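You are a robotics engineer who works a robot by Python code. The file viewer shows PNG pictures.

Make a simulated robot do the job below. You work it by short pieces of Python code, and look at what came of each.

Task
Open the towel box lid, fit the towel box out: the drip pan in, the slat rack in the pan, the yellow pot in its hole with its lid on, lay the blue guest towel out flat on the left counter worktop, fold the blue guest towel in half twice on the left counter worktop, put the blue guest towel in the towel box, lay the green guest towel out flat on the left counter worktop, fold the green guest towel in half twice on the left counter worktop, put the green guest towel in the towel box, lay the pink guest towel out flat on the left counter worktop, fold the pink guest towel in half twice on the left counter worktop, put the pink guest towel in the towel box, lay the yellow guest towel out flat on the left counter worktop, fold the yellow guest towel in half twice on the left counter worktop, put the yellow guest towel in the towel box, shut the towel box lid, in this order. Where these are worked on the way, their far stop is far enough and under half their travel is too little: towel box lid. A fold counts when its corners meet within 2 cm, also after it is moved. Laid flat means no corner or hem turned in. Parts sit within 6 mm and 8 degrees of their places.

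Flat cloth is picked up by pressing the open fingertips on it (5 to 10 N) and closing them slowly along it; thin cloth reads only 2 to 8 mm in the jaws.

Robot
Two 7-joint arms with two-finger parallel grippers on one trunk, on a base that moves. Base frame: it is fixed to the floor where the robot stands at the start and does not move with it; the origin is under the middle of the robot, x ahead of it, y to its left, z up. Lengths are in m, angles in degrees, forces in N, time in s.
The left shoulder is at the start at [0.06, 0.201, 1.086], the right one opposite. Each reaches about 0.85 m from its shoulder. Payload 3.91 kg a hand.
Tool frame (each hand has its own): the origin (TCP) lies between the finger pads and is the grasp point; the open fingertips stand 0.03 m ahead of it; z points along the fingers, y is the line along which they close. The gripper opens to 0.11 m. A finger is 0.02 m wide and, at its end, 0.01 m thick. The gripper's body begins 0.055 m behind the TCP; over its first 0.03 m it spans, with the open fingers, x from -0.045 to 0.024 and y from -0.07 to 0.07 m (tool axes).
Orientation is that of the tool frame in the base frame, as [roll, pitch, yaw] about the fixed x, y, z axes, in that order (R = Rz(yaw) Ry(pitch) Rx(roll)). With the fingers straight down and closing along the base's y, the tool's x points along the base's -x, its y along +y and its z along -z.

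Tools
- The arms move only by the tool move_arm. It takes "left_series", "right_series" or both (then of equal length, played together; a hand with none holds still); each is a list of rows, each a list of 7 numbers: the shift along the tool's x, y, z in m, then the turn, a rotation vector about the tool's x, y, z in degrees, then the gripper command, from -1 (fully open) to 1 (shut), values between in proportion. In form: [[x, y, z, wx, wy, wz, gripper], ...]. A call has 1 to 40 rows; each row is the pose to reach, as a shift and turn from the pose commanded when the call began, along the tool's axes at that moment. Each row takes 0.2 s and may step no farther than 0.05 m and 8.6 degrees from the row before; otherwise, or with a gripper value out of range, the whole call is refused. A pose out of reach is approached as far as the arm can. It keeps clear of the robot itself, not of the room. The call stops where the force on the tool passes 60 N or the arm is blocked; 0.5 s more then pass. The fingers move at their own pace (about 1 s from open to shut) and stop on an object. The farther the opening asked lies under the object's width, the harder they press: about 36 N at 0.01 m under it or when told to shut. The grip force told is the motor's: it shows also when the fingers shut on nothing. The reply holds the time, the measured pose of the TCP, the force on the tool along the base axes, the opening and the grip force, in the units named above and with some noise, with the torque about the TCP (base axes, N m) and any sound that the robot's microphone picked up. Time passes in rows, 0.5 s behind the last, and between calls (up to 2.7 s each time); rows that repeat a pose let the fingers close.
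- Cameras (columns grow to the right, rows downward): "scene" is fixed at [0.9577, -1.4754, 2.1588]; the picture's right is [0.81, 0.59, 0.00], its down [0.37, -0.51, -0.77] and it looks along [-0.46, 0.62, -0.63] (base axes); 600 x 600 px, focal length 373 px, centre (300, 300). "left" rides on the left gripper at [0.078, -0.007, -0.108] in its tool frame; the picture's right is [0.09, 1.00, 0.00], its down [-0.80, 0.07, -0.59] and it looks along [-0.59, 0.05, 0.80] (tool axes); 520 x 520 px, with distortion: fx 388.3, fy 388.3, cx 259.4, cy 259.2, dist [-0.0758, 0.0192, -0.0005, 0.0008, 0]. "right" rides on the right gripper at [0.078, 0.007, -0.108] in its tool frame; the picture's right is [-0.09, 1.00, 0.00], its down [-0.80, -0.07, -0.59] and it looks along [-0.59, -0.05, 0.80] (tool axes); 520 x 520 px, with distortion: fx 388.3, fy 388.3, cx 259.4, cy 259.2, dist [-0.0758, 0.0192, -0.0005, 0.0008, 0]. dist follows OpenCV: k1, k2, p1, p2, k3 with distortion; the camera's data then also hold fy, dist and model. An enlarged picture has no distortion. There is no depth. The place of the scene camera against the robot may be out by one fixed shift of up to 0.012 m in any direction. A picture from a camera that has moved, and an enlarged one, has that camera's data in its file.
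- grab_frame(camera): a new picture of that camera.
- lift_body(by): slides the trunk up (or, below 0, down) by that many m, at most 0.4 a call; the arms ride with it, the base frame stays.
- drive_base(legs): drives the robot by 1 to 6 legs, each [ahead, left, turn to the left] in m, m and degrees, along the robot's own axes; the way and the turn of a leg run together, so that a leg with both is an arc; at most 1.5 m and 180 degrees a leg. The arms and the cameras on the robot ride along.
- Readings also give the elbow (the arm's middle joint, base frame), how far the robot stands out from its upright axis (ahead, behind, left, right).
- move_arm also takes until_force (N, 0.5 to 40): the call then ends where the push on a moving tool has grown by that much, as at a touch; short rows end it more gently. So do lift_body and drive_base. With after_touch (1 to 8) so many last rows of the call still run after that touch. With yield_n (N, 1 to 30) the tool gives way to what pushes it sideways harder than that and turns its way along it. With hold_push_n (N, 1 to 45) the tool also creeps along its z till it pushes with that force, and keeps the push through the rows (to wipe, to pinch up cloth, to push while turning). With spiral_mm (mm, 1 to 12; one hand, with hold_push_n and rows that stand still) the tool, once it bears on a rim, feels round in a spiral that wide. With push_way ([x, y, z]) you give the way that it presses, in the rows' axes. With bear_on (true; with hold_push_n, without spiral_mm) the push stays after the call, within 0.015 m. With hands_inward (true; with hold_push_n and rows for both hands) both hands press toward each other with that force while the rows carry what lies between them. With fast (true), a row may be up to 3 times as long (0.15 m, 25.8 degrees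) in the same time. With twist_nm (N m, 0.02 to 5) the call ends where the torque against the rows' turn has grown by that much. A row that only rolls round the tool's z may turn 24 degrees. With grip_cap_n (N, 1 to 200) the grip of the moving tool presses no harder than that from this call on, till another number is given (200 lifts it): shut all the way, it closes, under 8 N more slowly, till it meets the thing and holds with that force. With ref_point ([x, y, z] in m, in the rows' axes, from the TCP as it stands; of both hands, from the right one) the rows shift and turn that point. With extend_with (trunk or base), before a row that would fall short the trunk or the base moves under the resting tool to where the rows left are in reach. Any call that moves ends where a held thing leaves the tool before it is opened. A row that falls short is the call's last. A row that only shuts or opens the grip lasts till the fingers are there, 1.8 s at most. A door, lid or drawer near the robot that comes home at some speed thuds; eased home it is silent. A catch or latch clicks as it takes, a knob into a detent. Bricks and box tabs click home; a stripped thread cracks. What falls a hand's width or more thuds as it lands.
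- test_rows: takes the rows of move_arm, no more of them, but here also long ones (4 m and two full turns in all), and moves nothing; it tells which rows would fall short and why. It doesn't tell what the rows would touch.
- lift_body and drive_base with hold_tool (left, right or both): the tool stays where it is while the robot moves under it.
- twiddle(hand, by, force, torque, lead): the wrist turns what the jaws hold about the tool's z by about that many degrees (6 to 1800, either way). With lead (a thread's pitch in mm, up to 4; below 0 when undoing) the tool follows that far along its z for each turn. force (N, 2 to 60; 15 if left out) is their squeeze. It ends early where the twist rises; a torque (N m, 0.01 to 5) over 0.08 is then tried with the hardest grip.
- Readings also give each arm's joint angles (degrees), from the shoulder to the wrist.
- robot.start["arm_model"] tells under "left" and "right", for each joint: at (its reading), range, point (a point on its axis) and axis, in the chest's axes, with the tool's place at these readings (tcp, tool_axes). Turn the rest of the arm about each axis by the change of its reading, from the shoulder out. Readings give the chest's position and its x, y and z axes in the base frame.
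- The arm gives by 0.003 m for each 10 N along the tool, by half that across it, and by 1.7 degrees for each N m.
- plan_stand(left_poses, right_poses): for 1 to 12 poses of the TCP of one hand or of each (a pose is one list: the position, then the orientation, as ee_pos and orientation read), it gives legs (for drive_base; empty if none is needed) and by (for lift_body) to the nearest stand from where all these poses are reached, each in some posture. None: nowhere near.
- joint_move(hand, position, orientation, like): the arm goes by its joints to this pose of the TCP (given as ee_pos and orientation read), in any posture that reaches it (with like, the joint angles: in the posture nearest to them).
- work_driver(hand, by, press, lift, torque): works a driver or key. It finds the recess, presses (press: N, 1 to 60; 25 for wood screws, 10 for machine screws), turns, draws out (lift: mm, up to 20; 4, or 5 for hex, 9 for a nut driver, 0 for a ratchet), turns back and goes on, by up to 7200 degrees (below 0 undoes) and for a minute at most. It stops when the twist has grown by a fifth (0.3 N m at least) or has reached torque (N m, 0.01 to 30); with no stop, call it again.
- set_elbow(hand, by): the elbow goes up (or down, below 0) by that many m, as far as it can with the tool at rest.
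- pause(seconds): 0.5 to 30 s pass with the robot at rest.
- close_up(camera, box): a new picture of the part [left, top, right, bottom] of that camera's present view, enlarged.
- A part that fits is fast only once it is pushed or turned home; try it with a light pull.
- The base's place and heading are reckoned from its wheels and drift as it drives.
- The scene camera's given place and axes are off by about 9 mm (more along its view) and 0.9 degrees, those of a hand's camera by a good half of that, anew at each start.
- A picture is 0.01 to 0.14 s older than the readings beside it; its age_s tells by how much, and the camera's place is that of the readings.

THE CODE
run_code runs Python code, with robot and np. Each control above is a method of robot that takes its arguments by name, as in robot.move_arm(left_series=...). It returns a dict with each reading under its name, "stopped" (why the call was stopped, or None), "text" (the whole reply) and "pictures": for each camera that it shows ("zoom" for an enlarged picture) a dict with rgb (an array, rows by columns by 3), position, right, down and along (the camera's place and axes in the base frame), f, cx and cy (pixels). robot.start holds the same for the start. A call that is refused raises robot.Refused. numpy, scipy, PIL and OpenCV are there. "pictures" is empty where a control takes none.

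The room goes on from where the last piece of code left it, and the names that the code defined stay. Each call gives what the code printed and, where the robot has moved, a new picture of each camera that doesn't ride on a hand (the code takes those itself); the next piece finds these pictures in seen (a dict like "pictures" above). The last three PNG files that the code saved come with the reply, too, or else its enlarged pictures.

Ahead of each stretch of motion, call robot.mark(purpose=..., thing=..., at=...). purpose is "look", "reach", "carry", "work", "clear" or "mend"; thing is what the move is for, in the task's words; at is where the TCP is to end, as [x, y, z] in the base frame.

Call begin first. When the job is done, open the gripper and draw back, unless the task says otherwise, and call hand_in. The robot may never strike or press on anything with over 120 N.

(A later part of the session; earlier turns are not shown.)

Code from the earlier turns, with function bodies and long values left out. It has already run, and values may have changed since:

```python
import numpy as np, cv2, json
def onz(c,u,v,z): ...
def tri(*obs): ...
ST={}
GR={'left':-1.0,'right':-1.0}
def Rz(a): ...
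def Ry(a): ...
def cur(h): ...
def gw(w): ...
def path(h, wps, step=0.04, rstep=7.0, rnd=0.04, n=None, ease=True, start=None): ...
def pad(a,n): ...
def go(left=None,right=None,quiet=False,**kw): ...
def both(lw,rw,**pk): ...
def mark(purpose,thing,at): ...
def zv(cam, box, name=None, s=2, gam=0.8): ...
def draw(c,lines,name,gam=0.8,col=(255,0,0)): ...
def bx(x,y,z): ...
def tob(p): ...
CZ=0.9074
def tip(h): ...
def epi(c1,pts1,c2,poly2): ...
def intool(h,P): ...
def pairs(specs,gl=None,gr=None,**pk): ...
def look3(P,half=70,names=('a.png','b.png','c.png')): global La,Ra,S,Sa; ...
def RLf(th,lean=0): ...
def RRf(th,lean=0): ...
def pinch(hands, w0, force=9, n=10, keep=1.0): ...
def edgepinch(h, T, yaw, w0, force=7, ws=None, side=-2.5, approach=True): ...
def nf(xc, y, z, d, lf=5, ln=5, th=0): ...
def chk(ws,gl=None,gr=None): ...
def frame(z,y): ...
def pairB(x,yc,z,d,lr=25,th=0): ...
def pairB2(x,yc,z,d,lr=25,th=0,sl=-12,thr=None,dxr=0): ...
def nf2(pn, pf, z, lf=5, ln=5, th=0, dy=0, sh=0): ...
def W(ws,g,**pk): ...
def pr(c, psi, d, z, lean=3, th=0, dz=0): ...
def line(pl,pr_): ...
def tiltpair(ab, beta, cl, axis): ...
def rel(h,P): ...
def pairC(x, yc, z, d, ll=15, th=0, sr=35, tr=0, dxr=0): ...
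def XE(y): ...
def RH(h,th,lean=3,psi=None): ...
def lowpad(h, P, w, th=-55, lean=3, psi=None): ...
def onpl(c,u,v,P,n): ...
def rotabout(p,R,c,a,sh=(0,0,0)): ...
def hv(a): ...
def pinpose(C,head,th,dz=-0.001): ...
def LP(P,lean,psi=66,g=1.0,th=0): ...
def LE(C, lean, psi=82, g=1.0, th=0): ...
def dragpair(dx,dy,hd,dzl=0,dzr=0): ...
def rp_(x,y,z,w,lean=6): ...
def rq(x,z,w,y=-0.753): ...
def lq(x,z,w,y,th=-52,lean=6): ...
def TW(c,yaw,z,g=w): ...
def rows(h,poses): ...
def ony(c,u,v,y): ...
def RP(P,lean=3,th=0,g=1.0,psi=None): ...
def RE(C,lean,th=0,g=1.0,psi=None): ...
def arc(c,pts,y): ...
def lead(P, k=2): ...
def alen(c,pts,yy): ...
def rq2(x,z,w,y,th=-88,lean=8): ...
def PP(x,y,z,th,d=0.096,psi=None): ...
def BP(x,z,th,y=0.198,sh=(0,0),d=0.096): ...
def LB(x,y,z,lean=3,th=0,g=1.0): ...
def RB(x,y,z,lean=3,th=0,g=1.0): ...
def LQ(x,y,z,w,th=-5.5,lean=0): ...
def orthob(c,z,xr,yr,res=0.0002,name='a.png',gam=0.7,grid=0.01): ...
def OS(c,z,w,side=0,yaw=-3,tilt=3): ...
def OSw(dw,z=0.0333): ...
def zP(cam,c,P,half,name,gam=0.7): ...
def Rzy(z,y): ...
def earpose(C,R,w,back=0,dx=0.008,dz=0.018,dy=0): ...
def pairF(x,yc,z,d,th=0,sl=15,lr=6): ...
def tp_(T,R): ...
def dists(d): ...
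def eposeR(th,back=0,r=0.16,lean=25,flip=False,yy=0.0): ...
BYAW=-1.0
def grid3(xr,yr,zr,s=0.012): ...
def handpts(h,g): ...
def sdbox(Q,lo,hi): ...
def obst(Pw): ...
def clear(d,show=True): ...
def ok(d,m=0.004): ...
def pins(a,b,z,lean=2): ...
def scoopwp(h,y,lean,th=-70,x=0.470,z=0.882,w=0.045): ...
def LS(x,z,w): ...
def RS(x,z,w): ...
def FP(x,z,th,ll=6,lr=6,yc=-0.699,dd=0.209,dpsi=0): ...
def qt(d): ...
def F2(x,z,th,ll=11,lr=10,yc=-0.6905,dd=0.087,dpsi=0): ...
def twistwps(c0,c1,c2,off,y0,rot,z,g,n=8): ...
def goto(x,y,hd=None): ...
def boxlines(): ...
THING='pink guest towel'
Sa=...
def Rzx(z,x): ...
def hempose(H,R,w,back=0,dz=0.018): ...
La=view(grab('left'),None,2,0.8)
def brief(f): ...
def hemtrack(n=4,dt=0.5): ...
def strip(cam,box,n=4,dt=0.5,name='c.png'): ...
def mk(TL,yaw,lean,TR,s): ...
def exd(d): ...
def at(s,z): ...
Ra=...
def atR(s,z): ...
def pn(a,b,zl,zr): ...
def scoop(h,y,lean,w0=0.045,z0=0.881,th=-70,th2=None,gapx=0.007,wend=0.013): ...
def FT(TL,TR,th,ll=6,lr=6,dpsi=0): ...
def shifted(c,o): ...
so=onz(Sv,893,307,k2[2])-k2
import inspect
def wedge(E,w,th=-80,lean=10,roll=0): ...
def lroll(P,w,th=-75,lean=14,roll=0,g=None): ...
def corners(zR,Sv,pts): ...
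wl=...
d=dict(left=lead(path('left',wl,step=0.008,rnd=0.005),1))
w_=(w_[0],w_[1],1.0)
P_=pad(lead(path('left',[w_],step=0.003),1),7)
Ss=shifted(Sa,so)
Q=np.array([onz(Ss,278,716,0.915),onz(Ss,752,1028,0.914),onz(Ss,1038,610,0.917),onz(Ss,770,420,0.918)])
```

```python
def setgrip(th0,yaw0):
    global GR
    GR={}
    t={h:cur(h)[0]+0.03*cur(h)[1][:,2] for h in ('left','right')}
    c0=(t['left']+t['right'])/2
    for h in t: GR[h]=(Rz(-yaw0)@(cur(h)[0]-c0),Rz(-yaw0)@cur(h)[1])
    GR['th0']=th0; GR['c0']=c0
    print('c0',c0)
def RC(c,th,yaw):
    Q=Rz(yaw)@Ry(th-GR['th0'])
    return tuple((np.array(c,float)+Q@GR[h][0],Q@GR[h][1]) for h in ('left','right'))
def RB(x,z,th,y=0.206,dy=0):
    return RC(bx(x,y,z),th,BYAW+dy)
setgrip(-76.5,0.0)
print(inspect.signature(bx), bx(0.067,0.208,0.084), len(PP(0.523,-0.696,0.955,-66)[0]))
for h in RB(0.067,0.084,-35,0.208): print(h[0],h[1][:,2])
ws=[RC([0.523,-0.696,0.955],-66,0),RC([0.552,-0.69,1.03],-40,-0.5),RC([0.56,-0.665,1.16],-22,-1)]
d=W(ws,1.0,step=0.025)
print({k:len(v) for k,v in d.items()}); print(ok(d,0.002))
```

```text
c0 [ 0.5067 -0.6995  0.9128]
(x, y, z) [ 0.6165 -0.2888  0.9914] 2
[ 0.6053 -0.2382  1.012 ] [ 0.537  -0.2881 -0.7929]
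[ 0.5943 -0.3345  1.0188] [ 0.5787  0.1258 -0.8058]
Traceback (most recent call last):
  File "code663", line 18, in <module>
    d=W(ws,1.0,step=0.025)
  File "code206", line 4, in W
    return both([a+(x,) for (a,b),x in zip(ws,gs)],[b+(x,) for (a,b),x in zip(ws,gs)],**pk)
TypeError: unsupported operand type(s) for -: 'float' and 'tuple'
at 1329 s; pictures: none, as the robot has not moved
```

```python
import traceback,dis
try:
    d=both([a+(1.0,) for a,b in ws],[b+(1.0,) for a,b in ws],step=0.025)
    print('direct ok',{k:len(v) for k,v in d.items()})
except Exception as e:
    traceback.print_exc()
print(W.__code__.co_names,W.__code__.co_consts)
print([type(x) for x in cur('left')])
```

```text
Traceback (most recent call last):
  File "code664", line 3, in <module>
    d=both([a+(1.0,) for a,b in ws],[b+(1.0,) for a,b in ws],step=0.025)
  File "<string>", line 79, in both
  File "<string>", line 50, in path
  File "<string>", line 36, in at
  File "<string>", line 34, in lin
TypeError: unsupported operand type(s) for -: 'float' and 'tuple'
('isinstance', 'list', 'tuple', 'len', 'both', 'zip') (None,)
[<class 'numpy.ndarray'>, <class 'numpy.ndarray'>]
at 1329 s; pictures: none, as the robot has not moved
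```

```python
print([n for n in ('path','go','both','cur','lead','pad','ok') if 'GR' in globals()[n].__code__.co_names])
HOLD=dict(GR)
GR={'left':1.0,'right':1.0}
def setgrip(th0,yaw0):
    HOLD.clear()
    t={h:cur(h)[0]+0.03*cur(h)[1][:,2] for h in ('left','right')}
    c0=(t['left']+t['right'])/2
    for h in t: HOLD[h]=(Rz(-yaw0)@(cur(h)[0]-c0),Rz(-yaw0)@cur(h)[1])
    HOLD['th0']=th0; HOLD['c0']=c0
    print('c0',c0)
def RC(c,th,yaw):
    Q_=Rz(yaw)@Ry(th-HOLD['th0'])
    return tuple((np.array(c,float)+Q_@HOLD[h][0],Q_@HOLD[h][1]) for h in ('left','right'))
setgrip(-76.5,0.0)
ws=[RC([0.523,-0.696,0.955],-66,0),RC([0.552,-0.69,1.03],-40,-0.5),RC([0.56,-0.665,1.16],-22,-1)]
d=W(ws,1.0,step=0.025)
print({k:len(v) for k,v in d.items()},[x[2] for x in d['left']][:3]); print(ok(d,0.002))
import types
used=set()
for n,f in list(globals().items()):
    if isinstance(f,types.FunctionType): used|={x for x in f.__code__.co_names if x in globals() and not isinstance(globals()[x],(types.FunctionType,types.ModuleType))}
print(sorted(used))
```

```text
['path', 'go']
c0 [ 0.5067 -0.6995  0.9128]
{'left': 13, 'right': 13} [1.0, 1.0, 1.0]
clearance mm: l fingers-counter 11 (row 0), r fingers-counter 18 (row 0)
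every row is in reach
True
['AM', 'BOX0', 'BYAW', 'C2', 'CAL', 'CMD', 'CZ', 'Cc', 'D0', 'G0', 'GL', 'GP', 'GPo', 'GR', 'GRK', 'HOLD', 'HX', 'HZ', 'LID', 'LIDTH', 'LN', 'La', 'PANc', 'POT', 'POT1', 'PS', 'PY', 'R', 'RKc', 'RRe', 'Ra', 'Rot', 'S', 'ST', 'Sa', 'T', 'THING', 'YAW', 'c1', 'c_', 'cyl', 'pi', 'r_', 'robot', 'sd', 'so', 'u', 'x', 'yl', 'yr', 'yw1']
at 1329 s; pictures: scene
```

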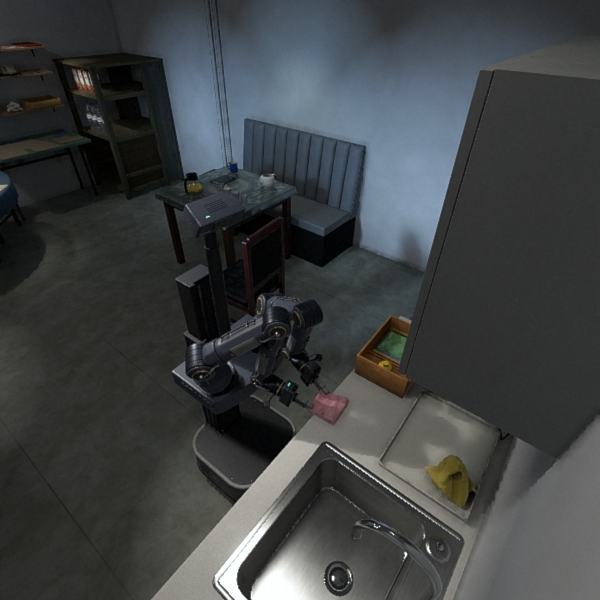

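```python
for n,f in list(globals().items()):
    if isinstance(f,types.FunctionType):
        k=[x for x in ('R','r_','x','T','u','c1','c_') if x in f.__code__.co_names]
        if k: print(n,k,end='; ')
print()
mark('carry',THING,bx(0.14,0.206,0.25)); go(**d)
goto(0.219,-0.611)
print(ST['robot x, y, heading'],tip('left'),tip('right'))
look3(np.array([0.68,-0.5,1.05]),half=70)
```

```text
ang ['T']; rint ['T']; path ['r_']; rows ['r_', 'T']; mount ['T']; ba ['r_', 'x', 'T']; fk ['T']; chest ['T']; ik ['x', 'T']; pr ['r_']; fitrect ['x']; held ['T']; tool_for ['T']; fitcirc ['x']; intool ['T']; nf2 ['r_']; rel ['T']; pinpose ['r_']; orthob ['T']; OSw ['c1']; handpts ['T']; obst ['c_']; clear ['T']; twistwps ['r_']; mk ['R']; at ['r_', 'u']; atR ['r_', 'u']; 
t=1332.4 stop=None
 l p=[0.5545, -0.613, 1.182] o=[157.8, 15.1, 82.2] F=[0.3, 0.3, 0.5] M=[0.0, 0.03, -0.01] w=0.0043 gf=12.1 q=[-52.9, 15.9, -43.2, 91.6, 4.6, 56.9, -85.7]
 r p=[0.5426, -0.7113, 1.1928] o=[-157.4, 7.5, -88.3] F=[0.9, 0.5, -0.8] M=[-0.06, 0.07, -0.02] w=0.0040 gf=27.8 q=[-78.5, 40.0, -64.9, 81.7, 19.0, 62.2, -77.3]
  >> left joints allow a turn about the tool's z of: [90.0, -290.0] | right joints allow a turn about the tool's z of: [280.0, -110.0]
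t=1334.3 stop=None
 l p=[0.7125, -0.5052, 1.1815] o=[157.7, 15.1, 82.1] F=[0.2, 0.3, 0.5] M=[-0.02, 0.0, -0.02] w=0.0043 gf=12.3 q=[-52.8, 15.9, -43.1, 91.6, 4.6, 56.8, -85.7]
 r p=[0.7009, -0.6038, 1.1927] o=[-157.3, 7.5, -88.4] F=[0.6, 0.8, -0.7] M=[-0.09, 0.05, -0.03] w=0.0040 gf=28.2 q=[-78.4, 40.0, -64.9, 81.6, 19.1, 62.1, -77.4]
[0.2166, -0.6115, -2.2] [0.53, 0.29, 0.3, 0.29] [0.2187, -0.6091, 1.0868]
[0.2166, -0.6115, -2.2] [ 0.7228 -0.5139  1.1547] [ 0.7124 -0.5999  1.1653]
at 1335 s; pictures: scene, a.png, b.png, c.png
```

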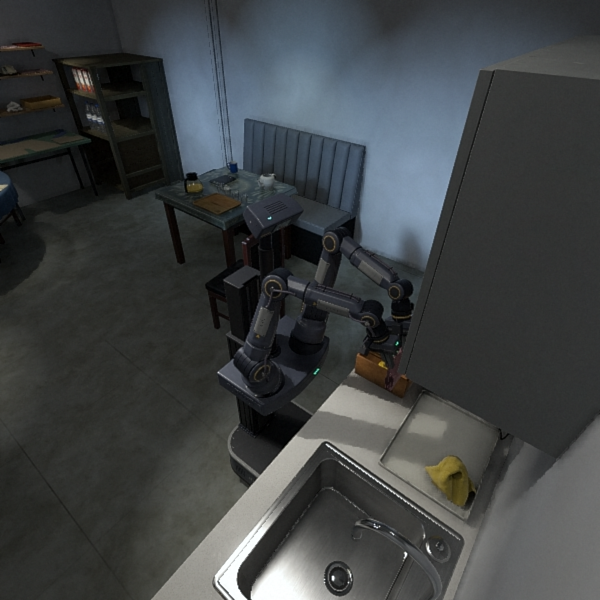

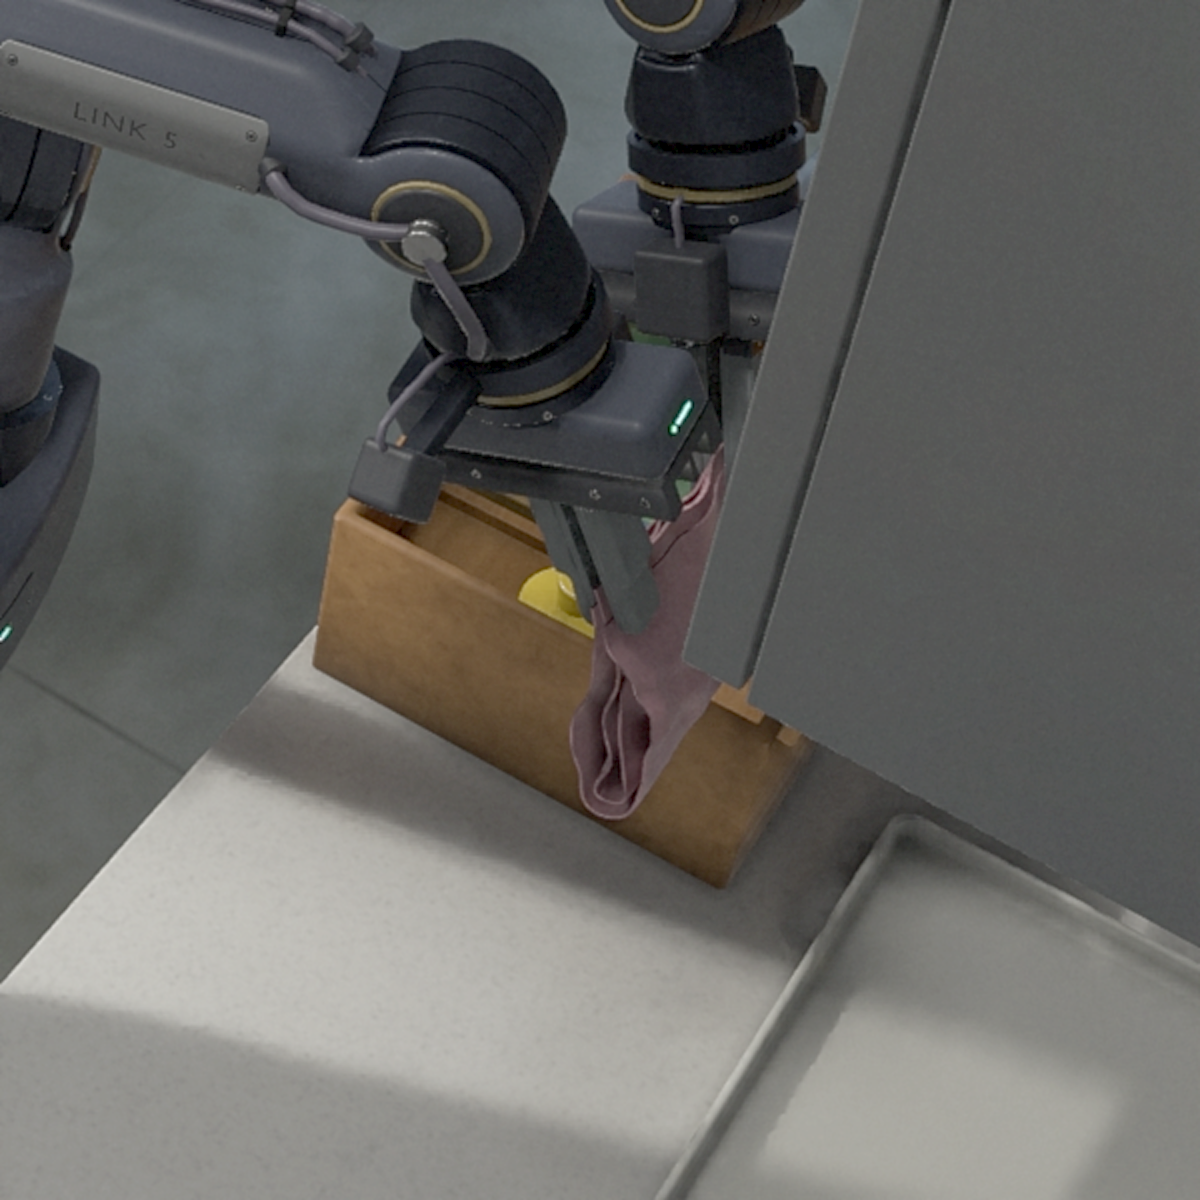

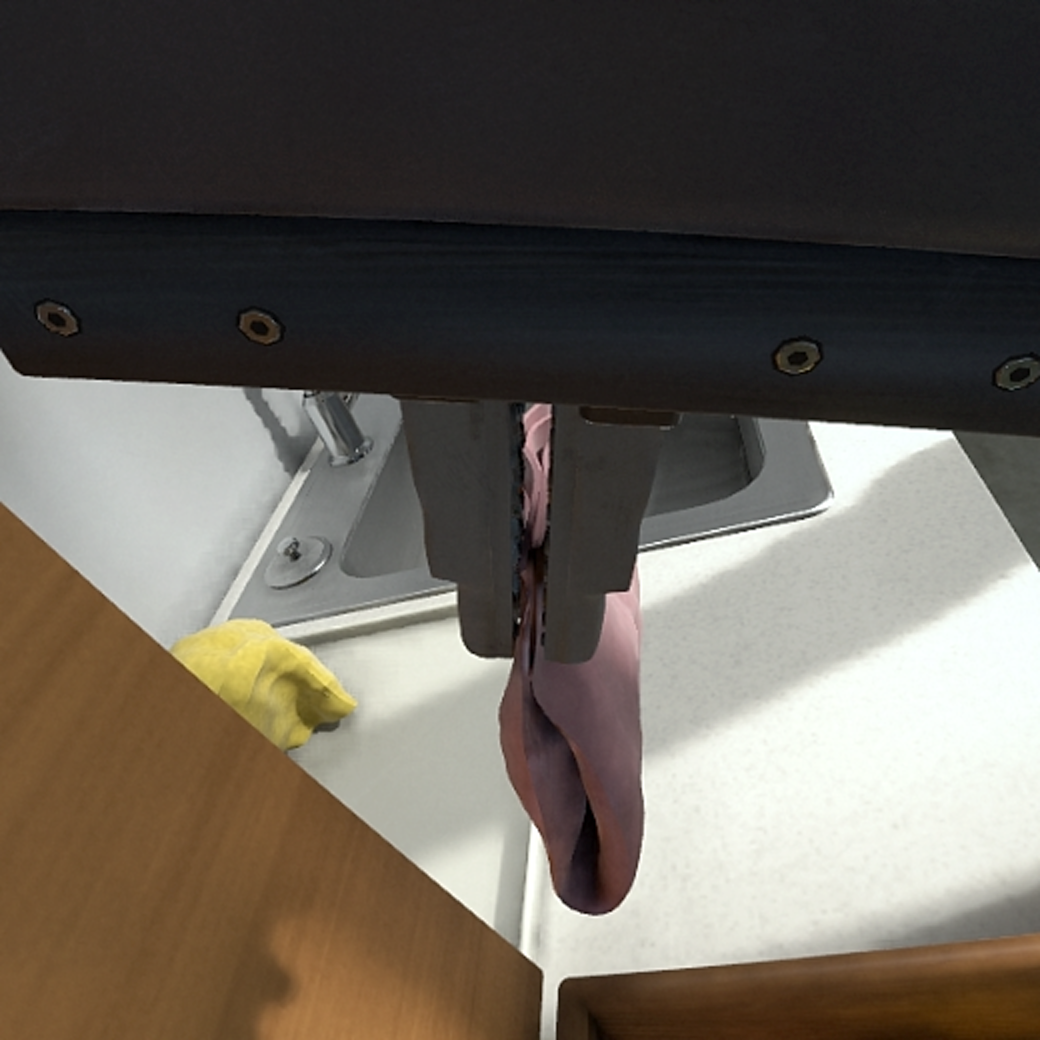

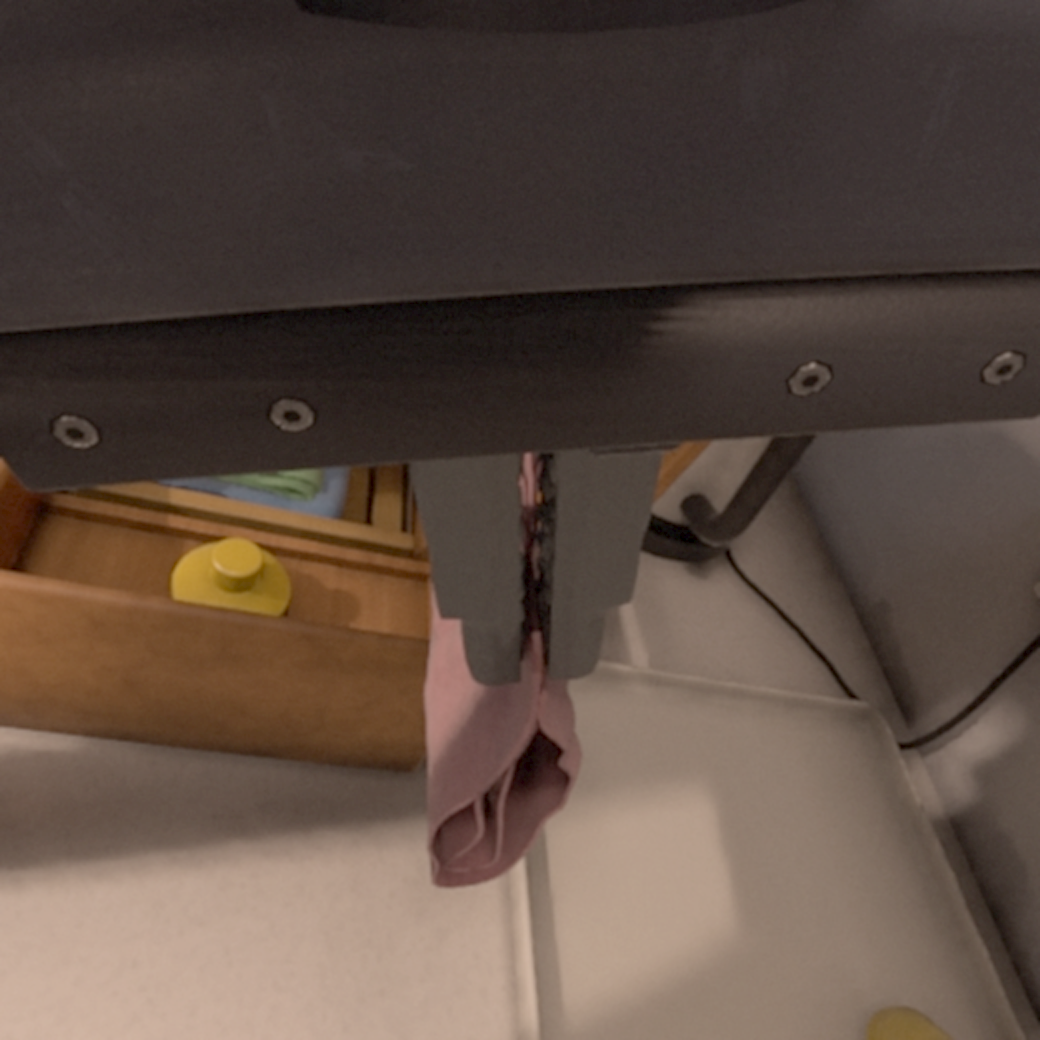

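```python
ws=[RB(0.150,0.248,-20,0.10),RB(0.141,0.235,-18,0.206)]
d=W(ws,1.0,step=0.025)
if ok(d,0.004):
    mark('carry',THING,bx(0.141,0.206,0.235)); go(**d)
    look3(bx(0.11,0.2,0.08),half=45)
    draw(La,boxlines(),'b.png'); draw(Ra,boxlines(),'c.png')
```

```text
clearance mm: all over 25
every row is in reach
t=1338.4 stop=None
 l p=[0.6847, -0.2426, 1.1656] o=[161.6, 15.2, 83.5] F=[0.2, 0.2, 0.6] M=[0.0, 0.0, 0.0] w=0.0043 gf=11.6 q=[-23.4, 11.5, -54.1, 82.9, 15.1, 73.6, -126.0]
 r p=[0.6766, -0.338, 1.1748] o=[-161.1, 7.5, -89.1] F=[0.3, 0.3, -0.4] M=[-0.06, 0.01, -0.02] w=0.0040 gf=28.1 q=[-70.3, 71.0, -52.9, 30.5, 27.8, 84.7, -47.4]
  >> left joints allow a turn about the tool's z of: [50.0, -210.0] | right joints allow a turn about the tool's z of: [220.0, -130.0]
at 1339 s; pictures: scene, a.png, b.png, c.png
```

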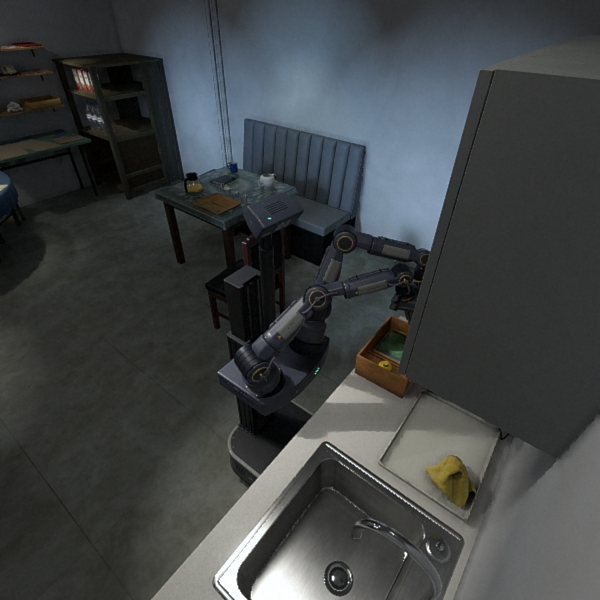

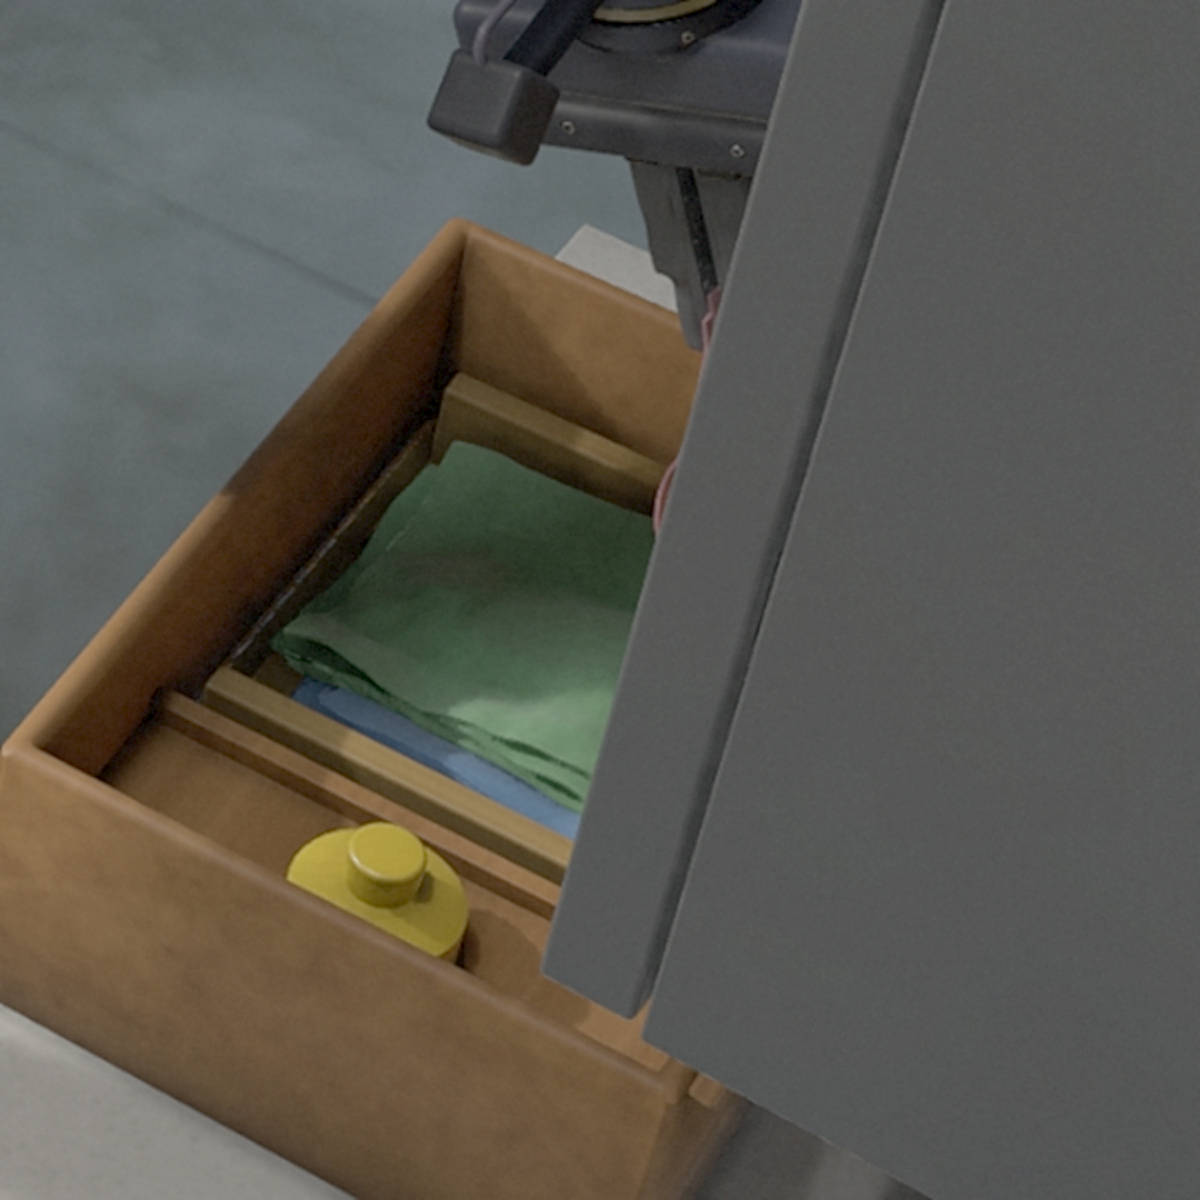

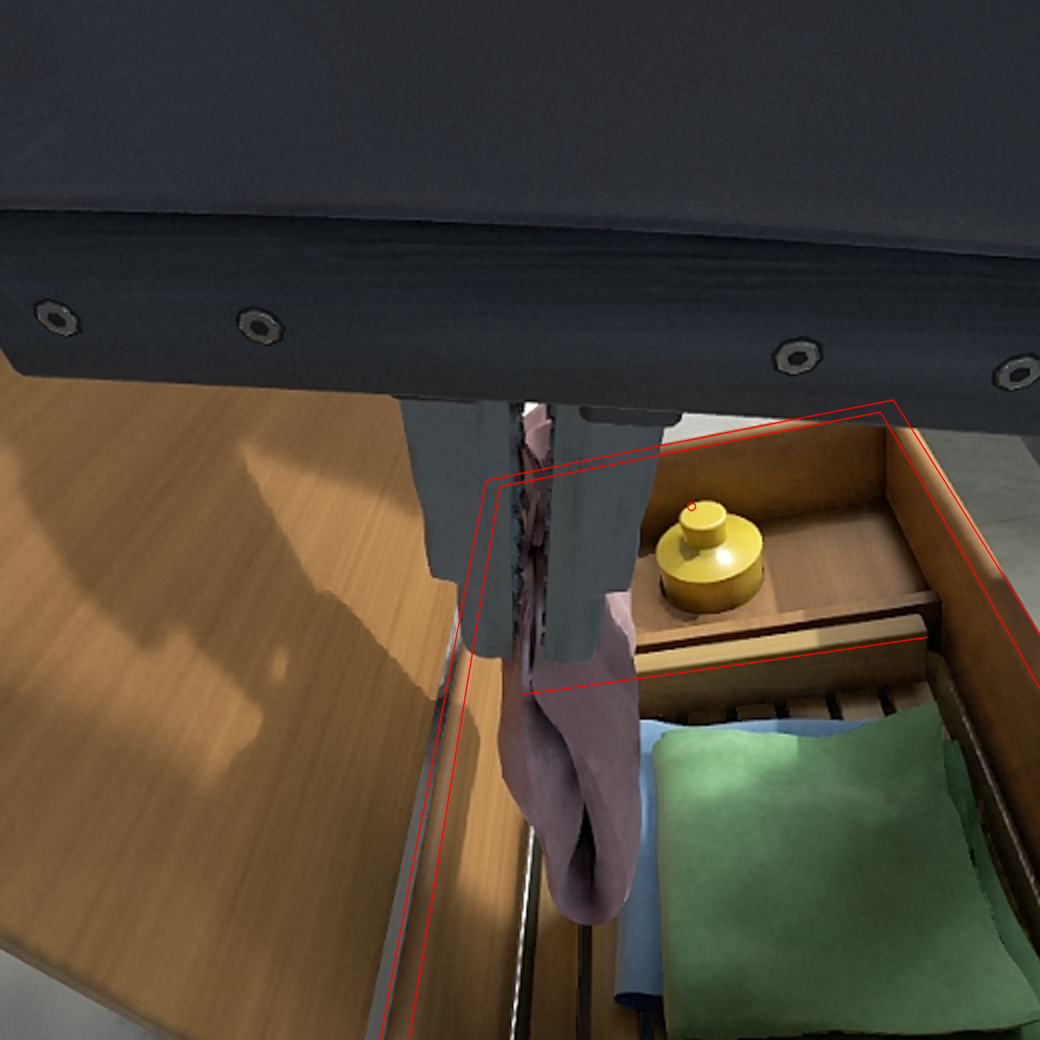

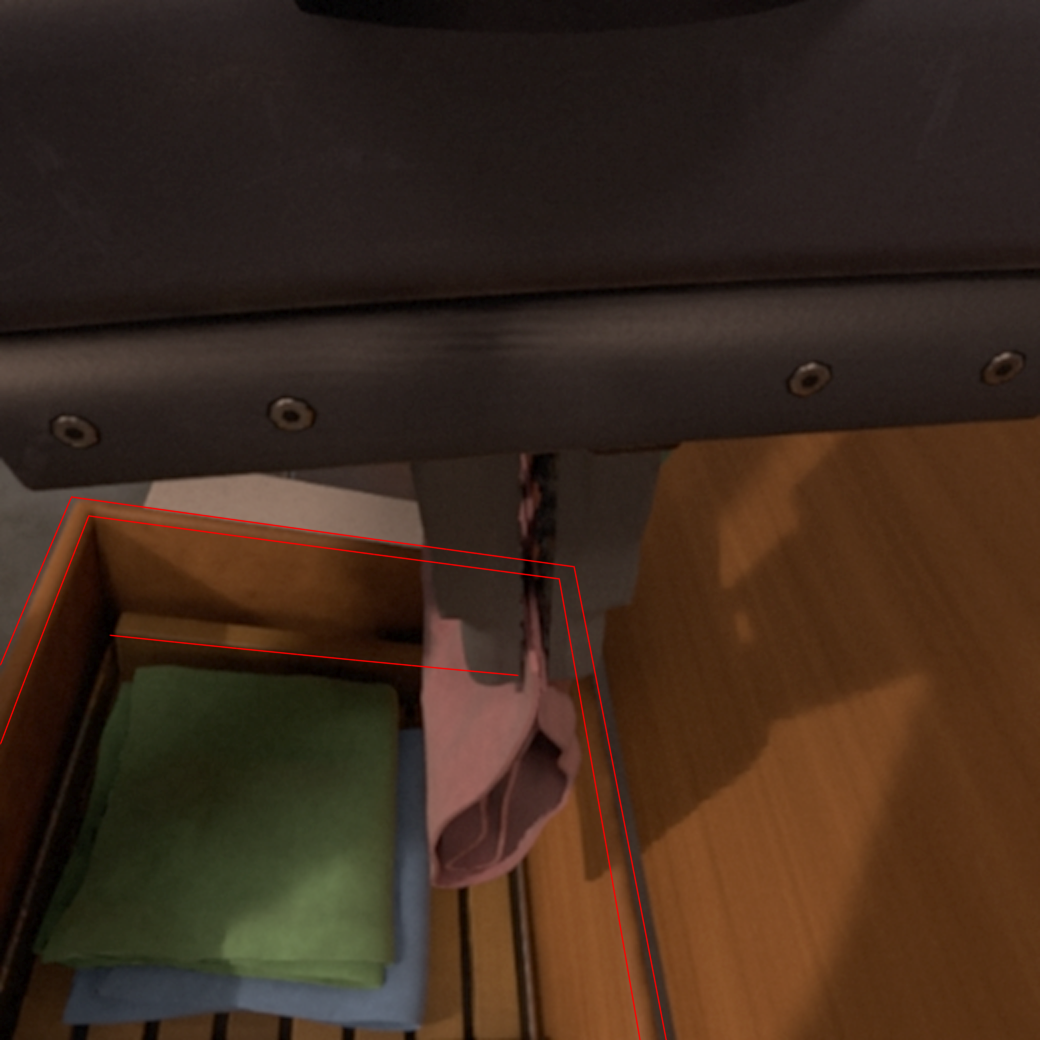

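```python
for nm,c,uv,yy in (('K',Ra,(462,885),0.139),('F',La,(595,922),0.258)):
    print(nm,tob(ony(c,*uv,bx(0.15,yy,0)[1])))
print('green fold',tob(onz(Ra,393,960,CZ+0.056)),tob(onz(Ra,396,690,CZ+0.06)),tob(onz(La,660,745,CZ+0.056)),tob(onz(La,668,1030,CZ+0.06)))
print('green K',tob(tri((Ra,50,958),(La,937,703))[0]))
print('green F',tob(tri((Ra,138,668),(shifted(Sa,so),455,442))[0]))
print('green fold K',tob(tri((Ra,393,960),(La,662,738))[0]))
```

```text
K [0.1398 0.1388 0.171 ]
F [0.1543 0.2581 0.122 ]
green fold [0.1445 0.1526 0.056 ] [0.1445 0.2653 0.06  ] [0.1405 0.1518 0.056 ] [0.1441 0.2655 0.06  ]
green K [0.0292 0.1519 0.0604]
green F [0.0283 0.2678 0.0512]
green fold K [0.1412 0.1514 0.0607]
at 1339 s; pictures: none, as the robot has not moved
```

```python
ws=[RB(0.141,0.170,-20),RB(0.133,0.149,-24),RB(0.103,0.126,-29),RB(0.080,0.106,-33),RB(0.063,0.089,-36)]
d=W(ws,1.0,step=0.014,rnd=0.02)
print(len(d['left']))
if ok(d,0.003):
    mark('carry',THING,bx(0.063,0.206,0.089)); go(**d)
    look3(bx(0.08,0.2,0.08),half=40)
```

```text
15
clearance mm: l body-box 17 (row 14), l fingers-box 17 (row 14), r fingers-box 13 (row 14)
every row is in reach
t=1345.7 stop=None
 l p=[0.6, -0.2412, 1.0174] o=[143.6, 13.0, 79.1] F=[0.4, 0.4, 0.5] M=[-0.01, 0.09, -0.03] w=0.0043 gf=11.4 q=[121.6, 28.5, 96.1, 121.7, -22.5, 31.9, -117.3]
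 r p=[0.5886, -0.337, 1.0237] o=[-143.2, 6.4, -86.7] F=[1.0, 0.6, -0.6] M=[-0.06, 0.14, -0.06] w=0.0040 gf=28.3 q=[-90.0, 65.5, -35.9, 79.5, -7.9, 37.8, -19.7]
  >> left joints allow a turn about the tool's z of: [90.0, -340.0] | right joints allow a turn about the tool's z of: [10.0, -180.0]
at 1346 s; pictures: scene, a.png, b.png, c.png
```

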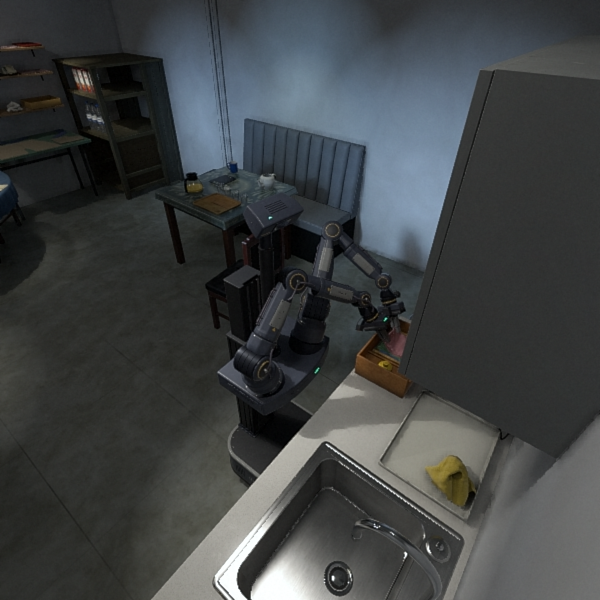

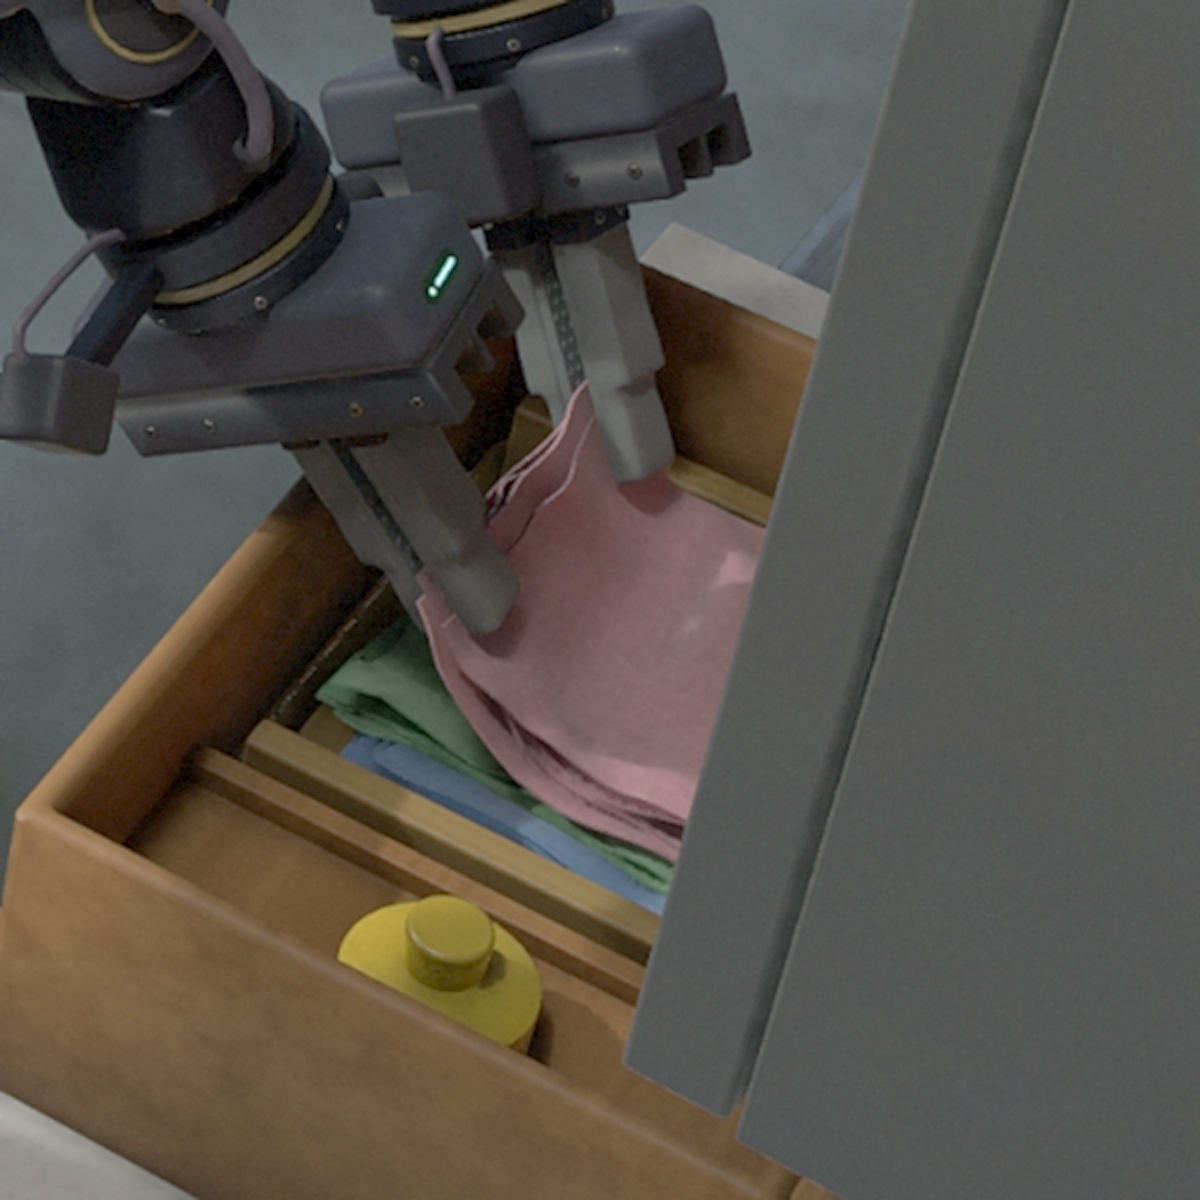

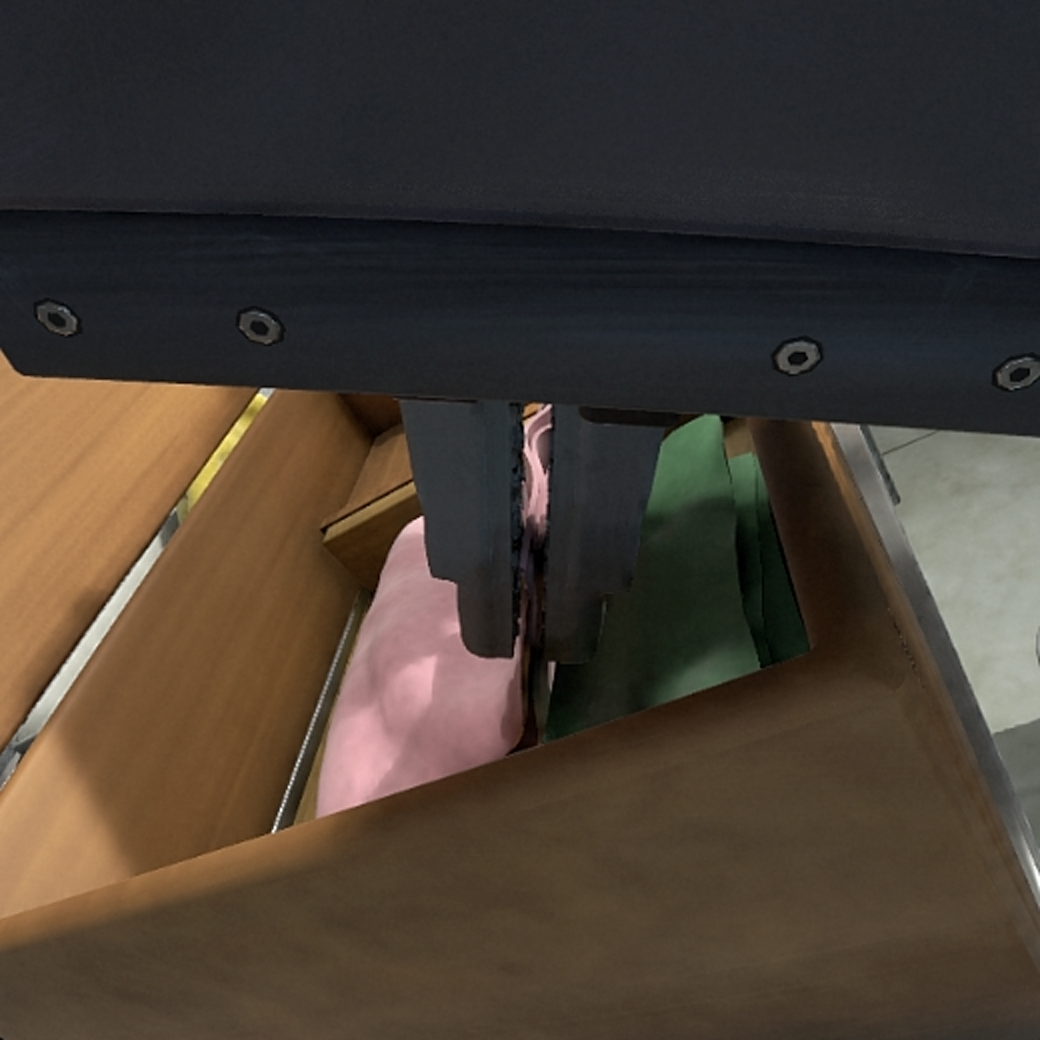

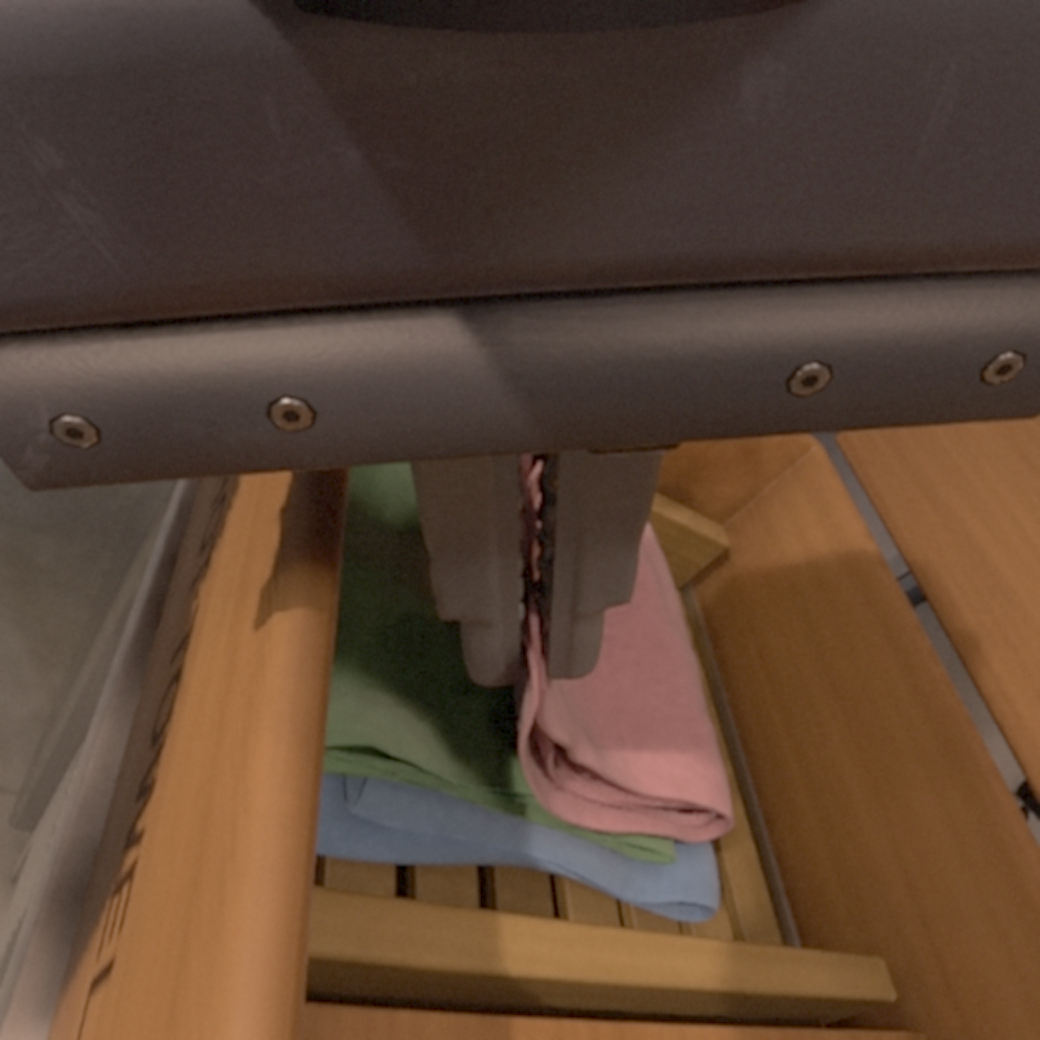

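```python
for z in (0.058,0.064): print(tob(onz(Ra,730,825,CZ+z)),tob(onz(Ra,648,525,CZ+z+0.005)),tob(onz(La,318,810,CZ+z+0.005)))
print(ST['left_elbow'],ST['right_elbow'])
print(tob(tip('left')),tob(tip('right')))
```

```text
[0.1529 0.1533 0.058 ] [0.1481 0.2662 0.063 ] [0.1455 0.2554 0.063 ]
[0.1449 0.1497 0.064 ] [0.14   0.2572 0.069 ] [0.1378 0.2609 0.069 ]
[0.208, -0.177, 1.319] [0.278, -0.573, 1.325]
[0.0662 0.2469 0.0865] [0.0576 0.1633 0.0924]
at 1346 s; pictures: none, as the robot has not moved
```

```python
g_=gw(0.025)
ws=[RB(0.0635,0.083,-35),RB(0.067,0.085,-35),RB(0.0705,0.0875,-35)]
d={'left':[a+(g,) for (a,b),g in zip(ws,(1.0,1.0,g_))],'right':[b+(g,) for (a,b),g in zip(ws,(1.0,1.0,g_))]}
for h in d: d[h]=pad(d[h],7)
ws2=[RB(0.0605,0.103,-33),RB(0.051,0.122,-30),RB(0.048,0.145,-25),RB(0.06,0.19,-15)]
if ok(d,0.002):
    mark('clear',THING,bx(0.06,0.206,0.19)); go(**d)
    d=W(ws2,g_,step=0.012,rnd=0.02)
    if ok(d,0.002): go(**d)
    look3(bx(0.08,0.2,0.08),half=40)
```

```text
clearance mm: l body-box 11 (row 2), l fingers-box 11 (row 2), r fingers-box 7 (row 2)
every row is in reach
t=1347.1 stop=None
 l p=[0.6076, -0.241, 1.0152] o=[144.5, 12.8, 79.3] F=[0.2, 0.8, 0.6] M=[-0.07, 0.06, -0.05] w=0.0256 gf=0.2 q=[118.0, 27.5, 93.2, 120.5, -22.8, 31.8, -116.3]
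 r p=[0.5966, -0.3368, 1.0227] o=[-144.5, 6.7, -86.9] F=[0.6, 0.5, -0.6] M=[-0.04, 0.07, -0.04] w=0.0248 gf=0.1 q=[-87.8, 65.3, -34.8, 78.2, -7.5, 38.4, -21.1]
  >> left joints allow a turn about the tool's z of: [90.0, -340.0] | right joints allow a turn about the tool's z of: [50.0, -180.0]
clearance mm: l body-box 19 (row 0), l fingers-box 12 (row 0), r fingers-box 8 (row 0)
every row is in reach
t=1349.7 stop=None
 l p=[0.6049, -0.2407, 1.1211] o=[164.8, 15.6, 84.4] F=[0.0, 0.4, 0.4] M=[-0.04, 0.0, -0.01] w=0.0256 gf=0.0 q=[113.5, 19.8, 104.0, 99.8, -21.2, 70.8, -100.7]
 r p=[0.5963, -0.3369, 1.1311] o=[-164.2, 7.4, -89.4] F=[0.4, 0.3, -0.5] M=[-0.03, 0.06, 0.0] w=0.0248 gf=0.0 q=[-74.2, 58.5, -24.1, 55.4, 1.2, 71.0, -34.2]
  >> left joints allow a turn about the tool's z of: [110.0, -290.0] | right joints allow a turn about the tool's z of: [230.0, -150.0]
at 1350 s; pictures: scene, a.png, b.png, c.png
```

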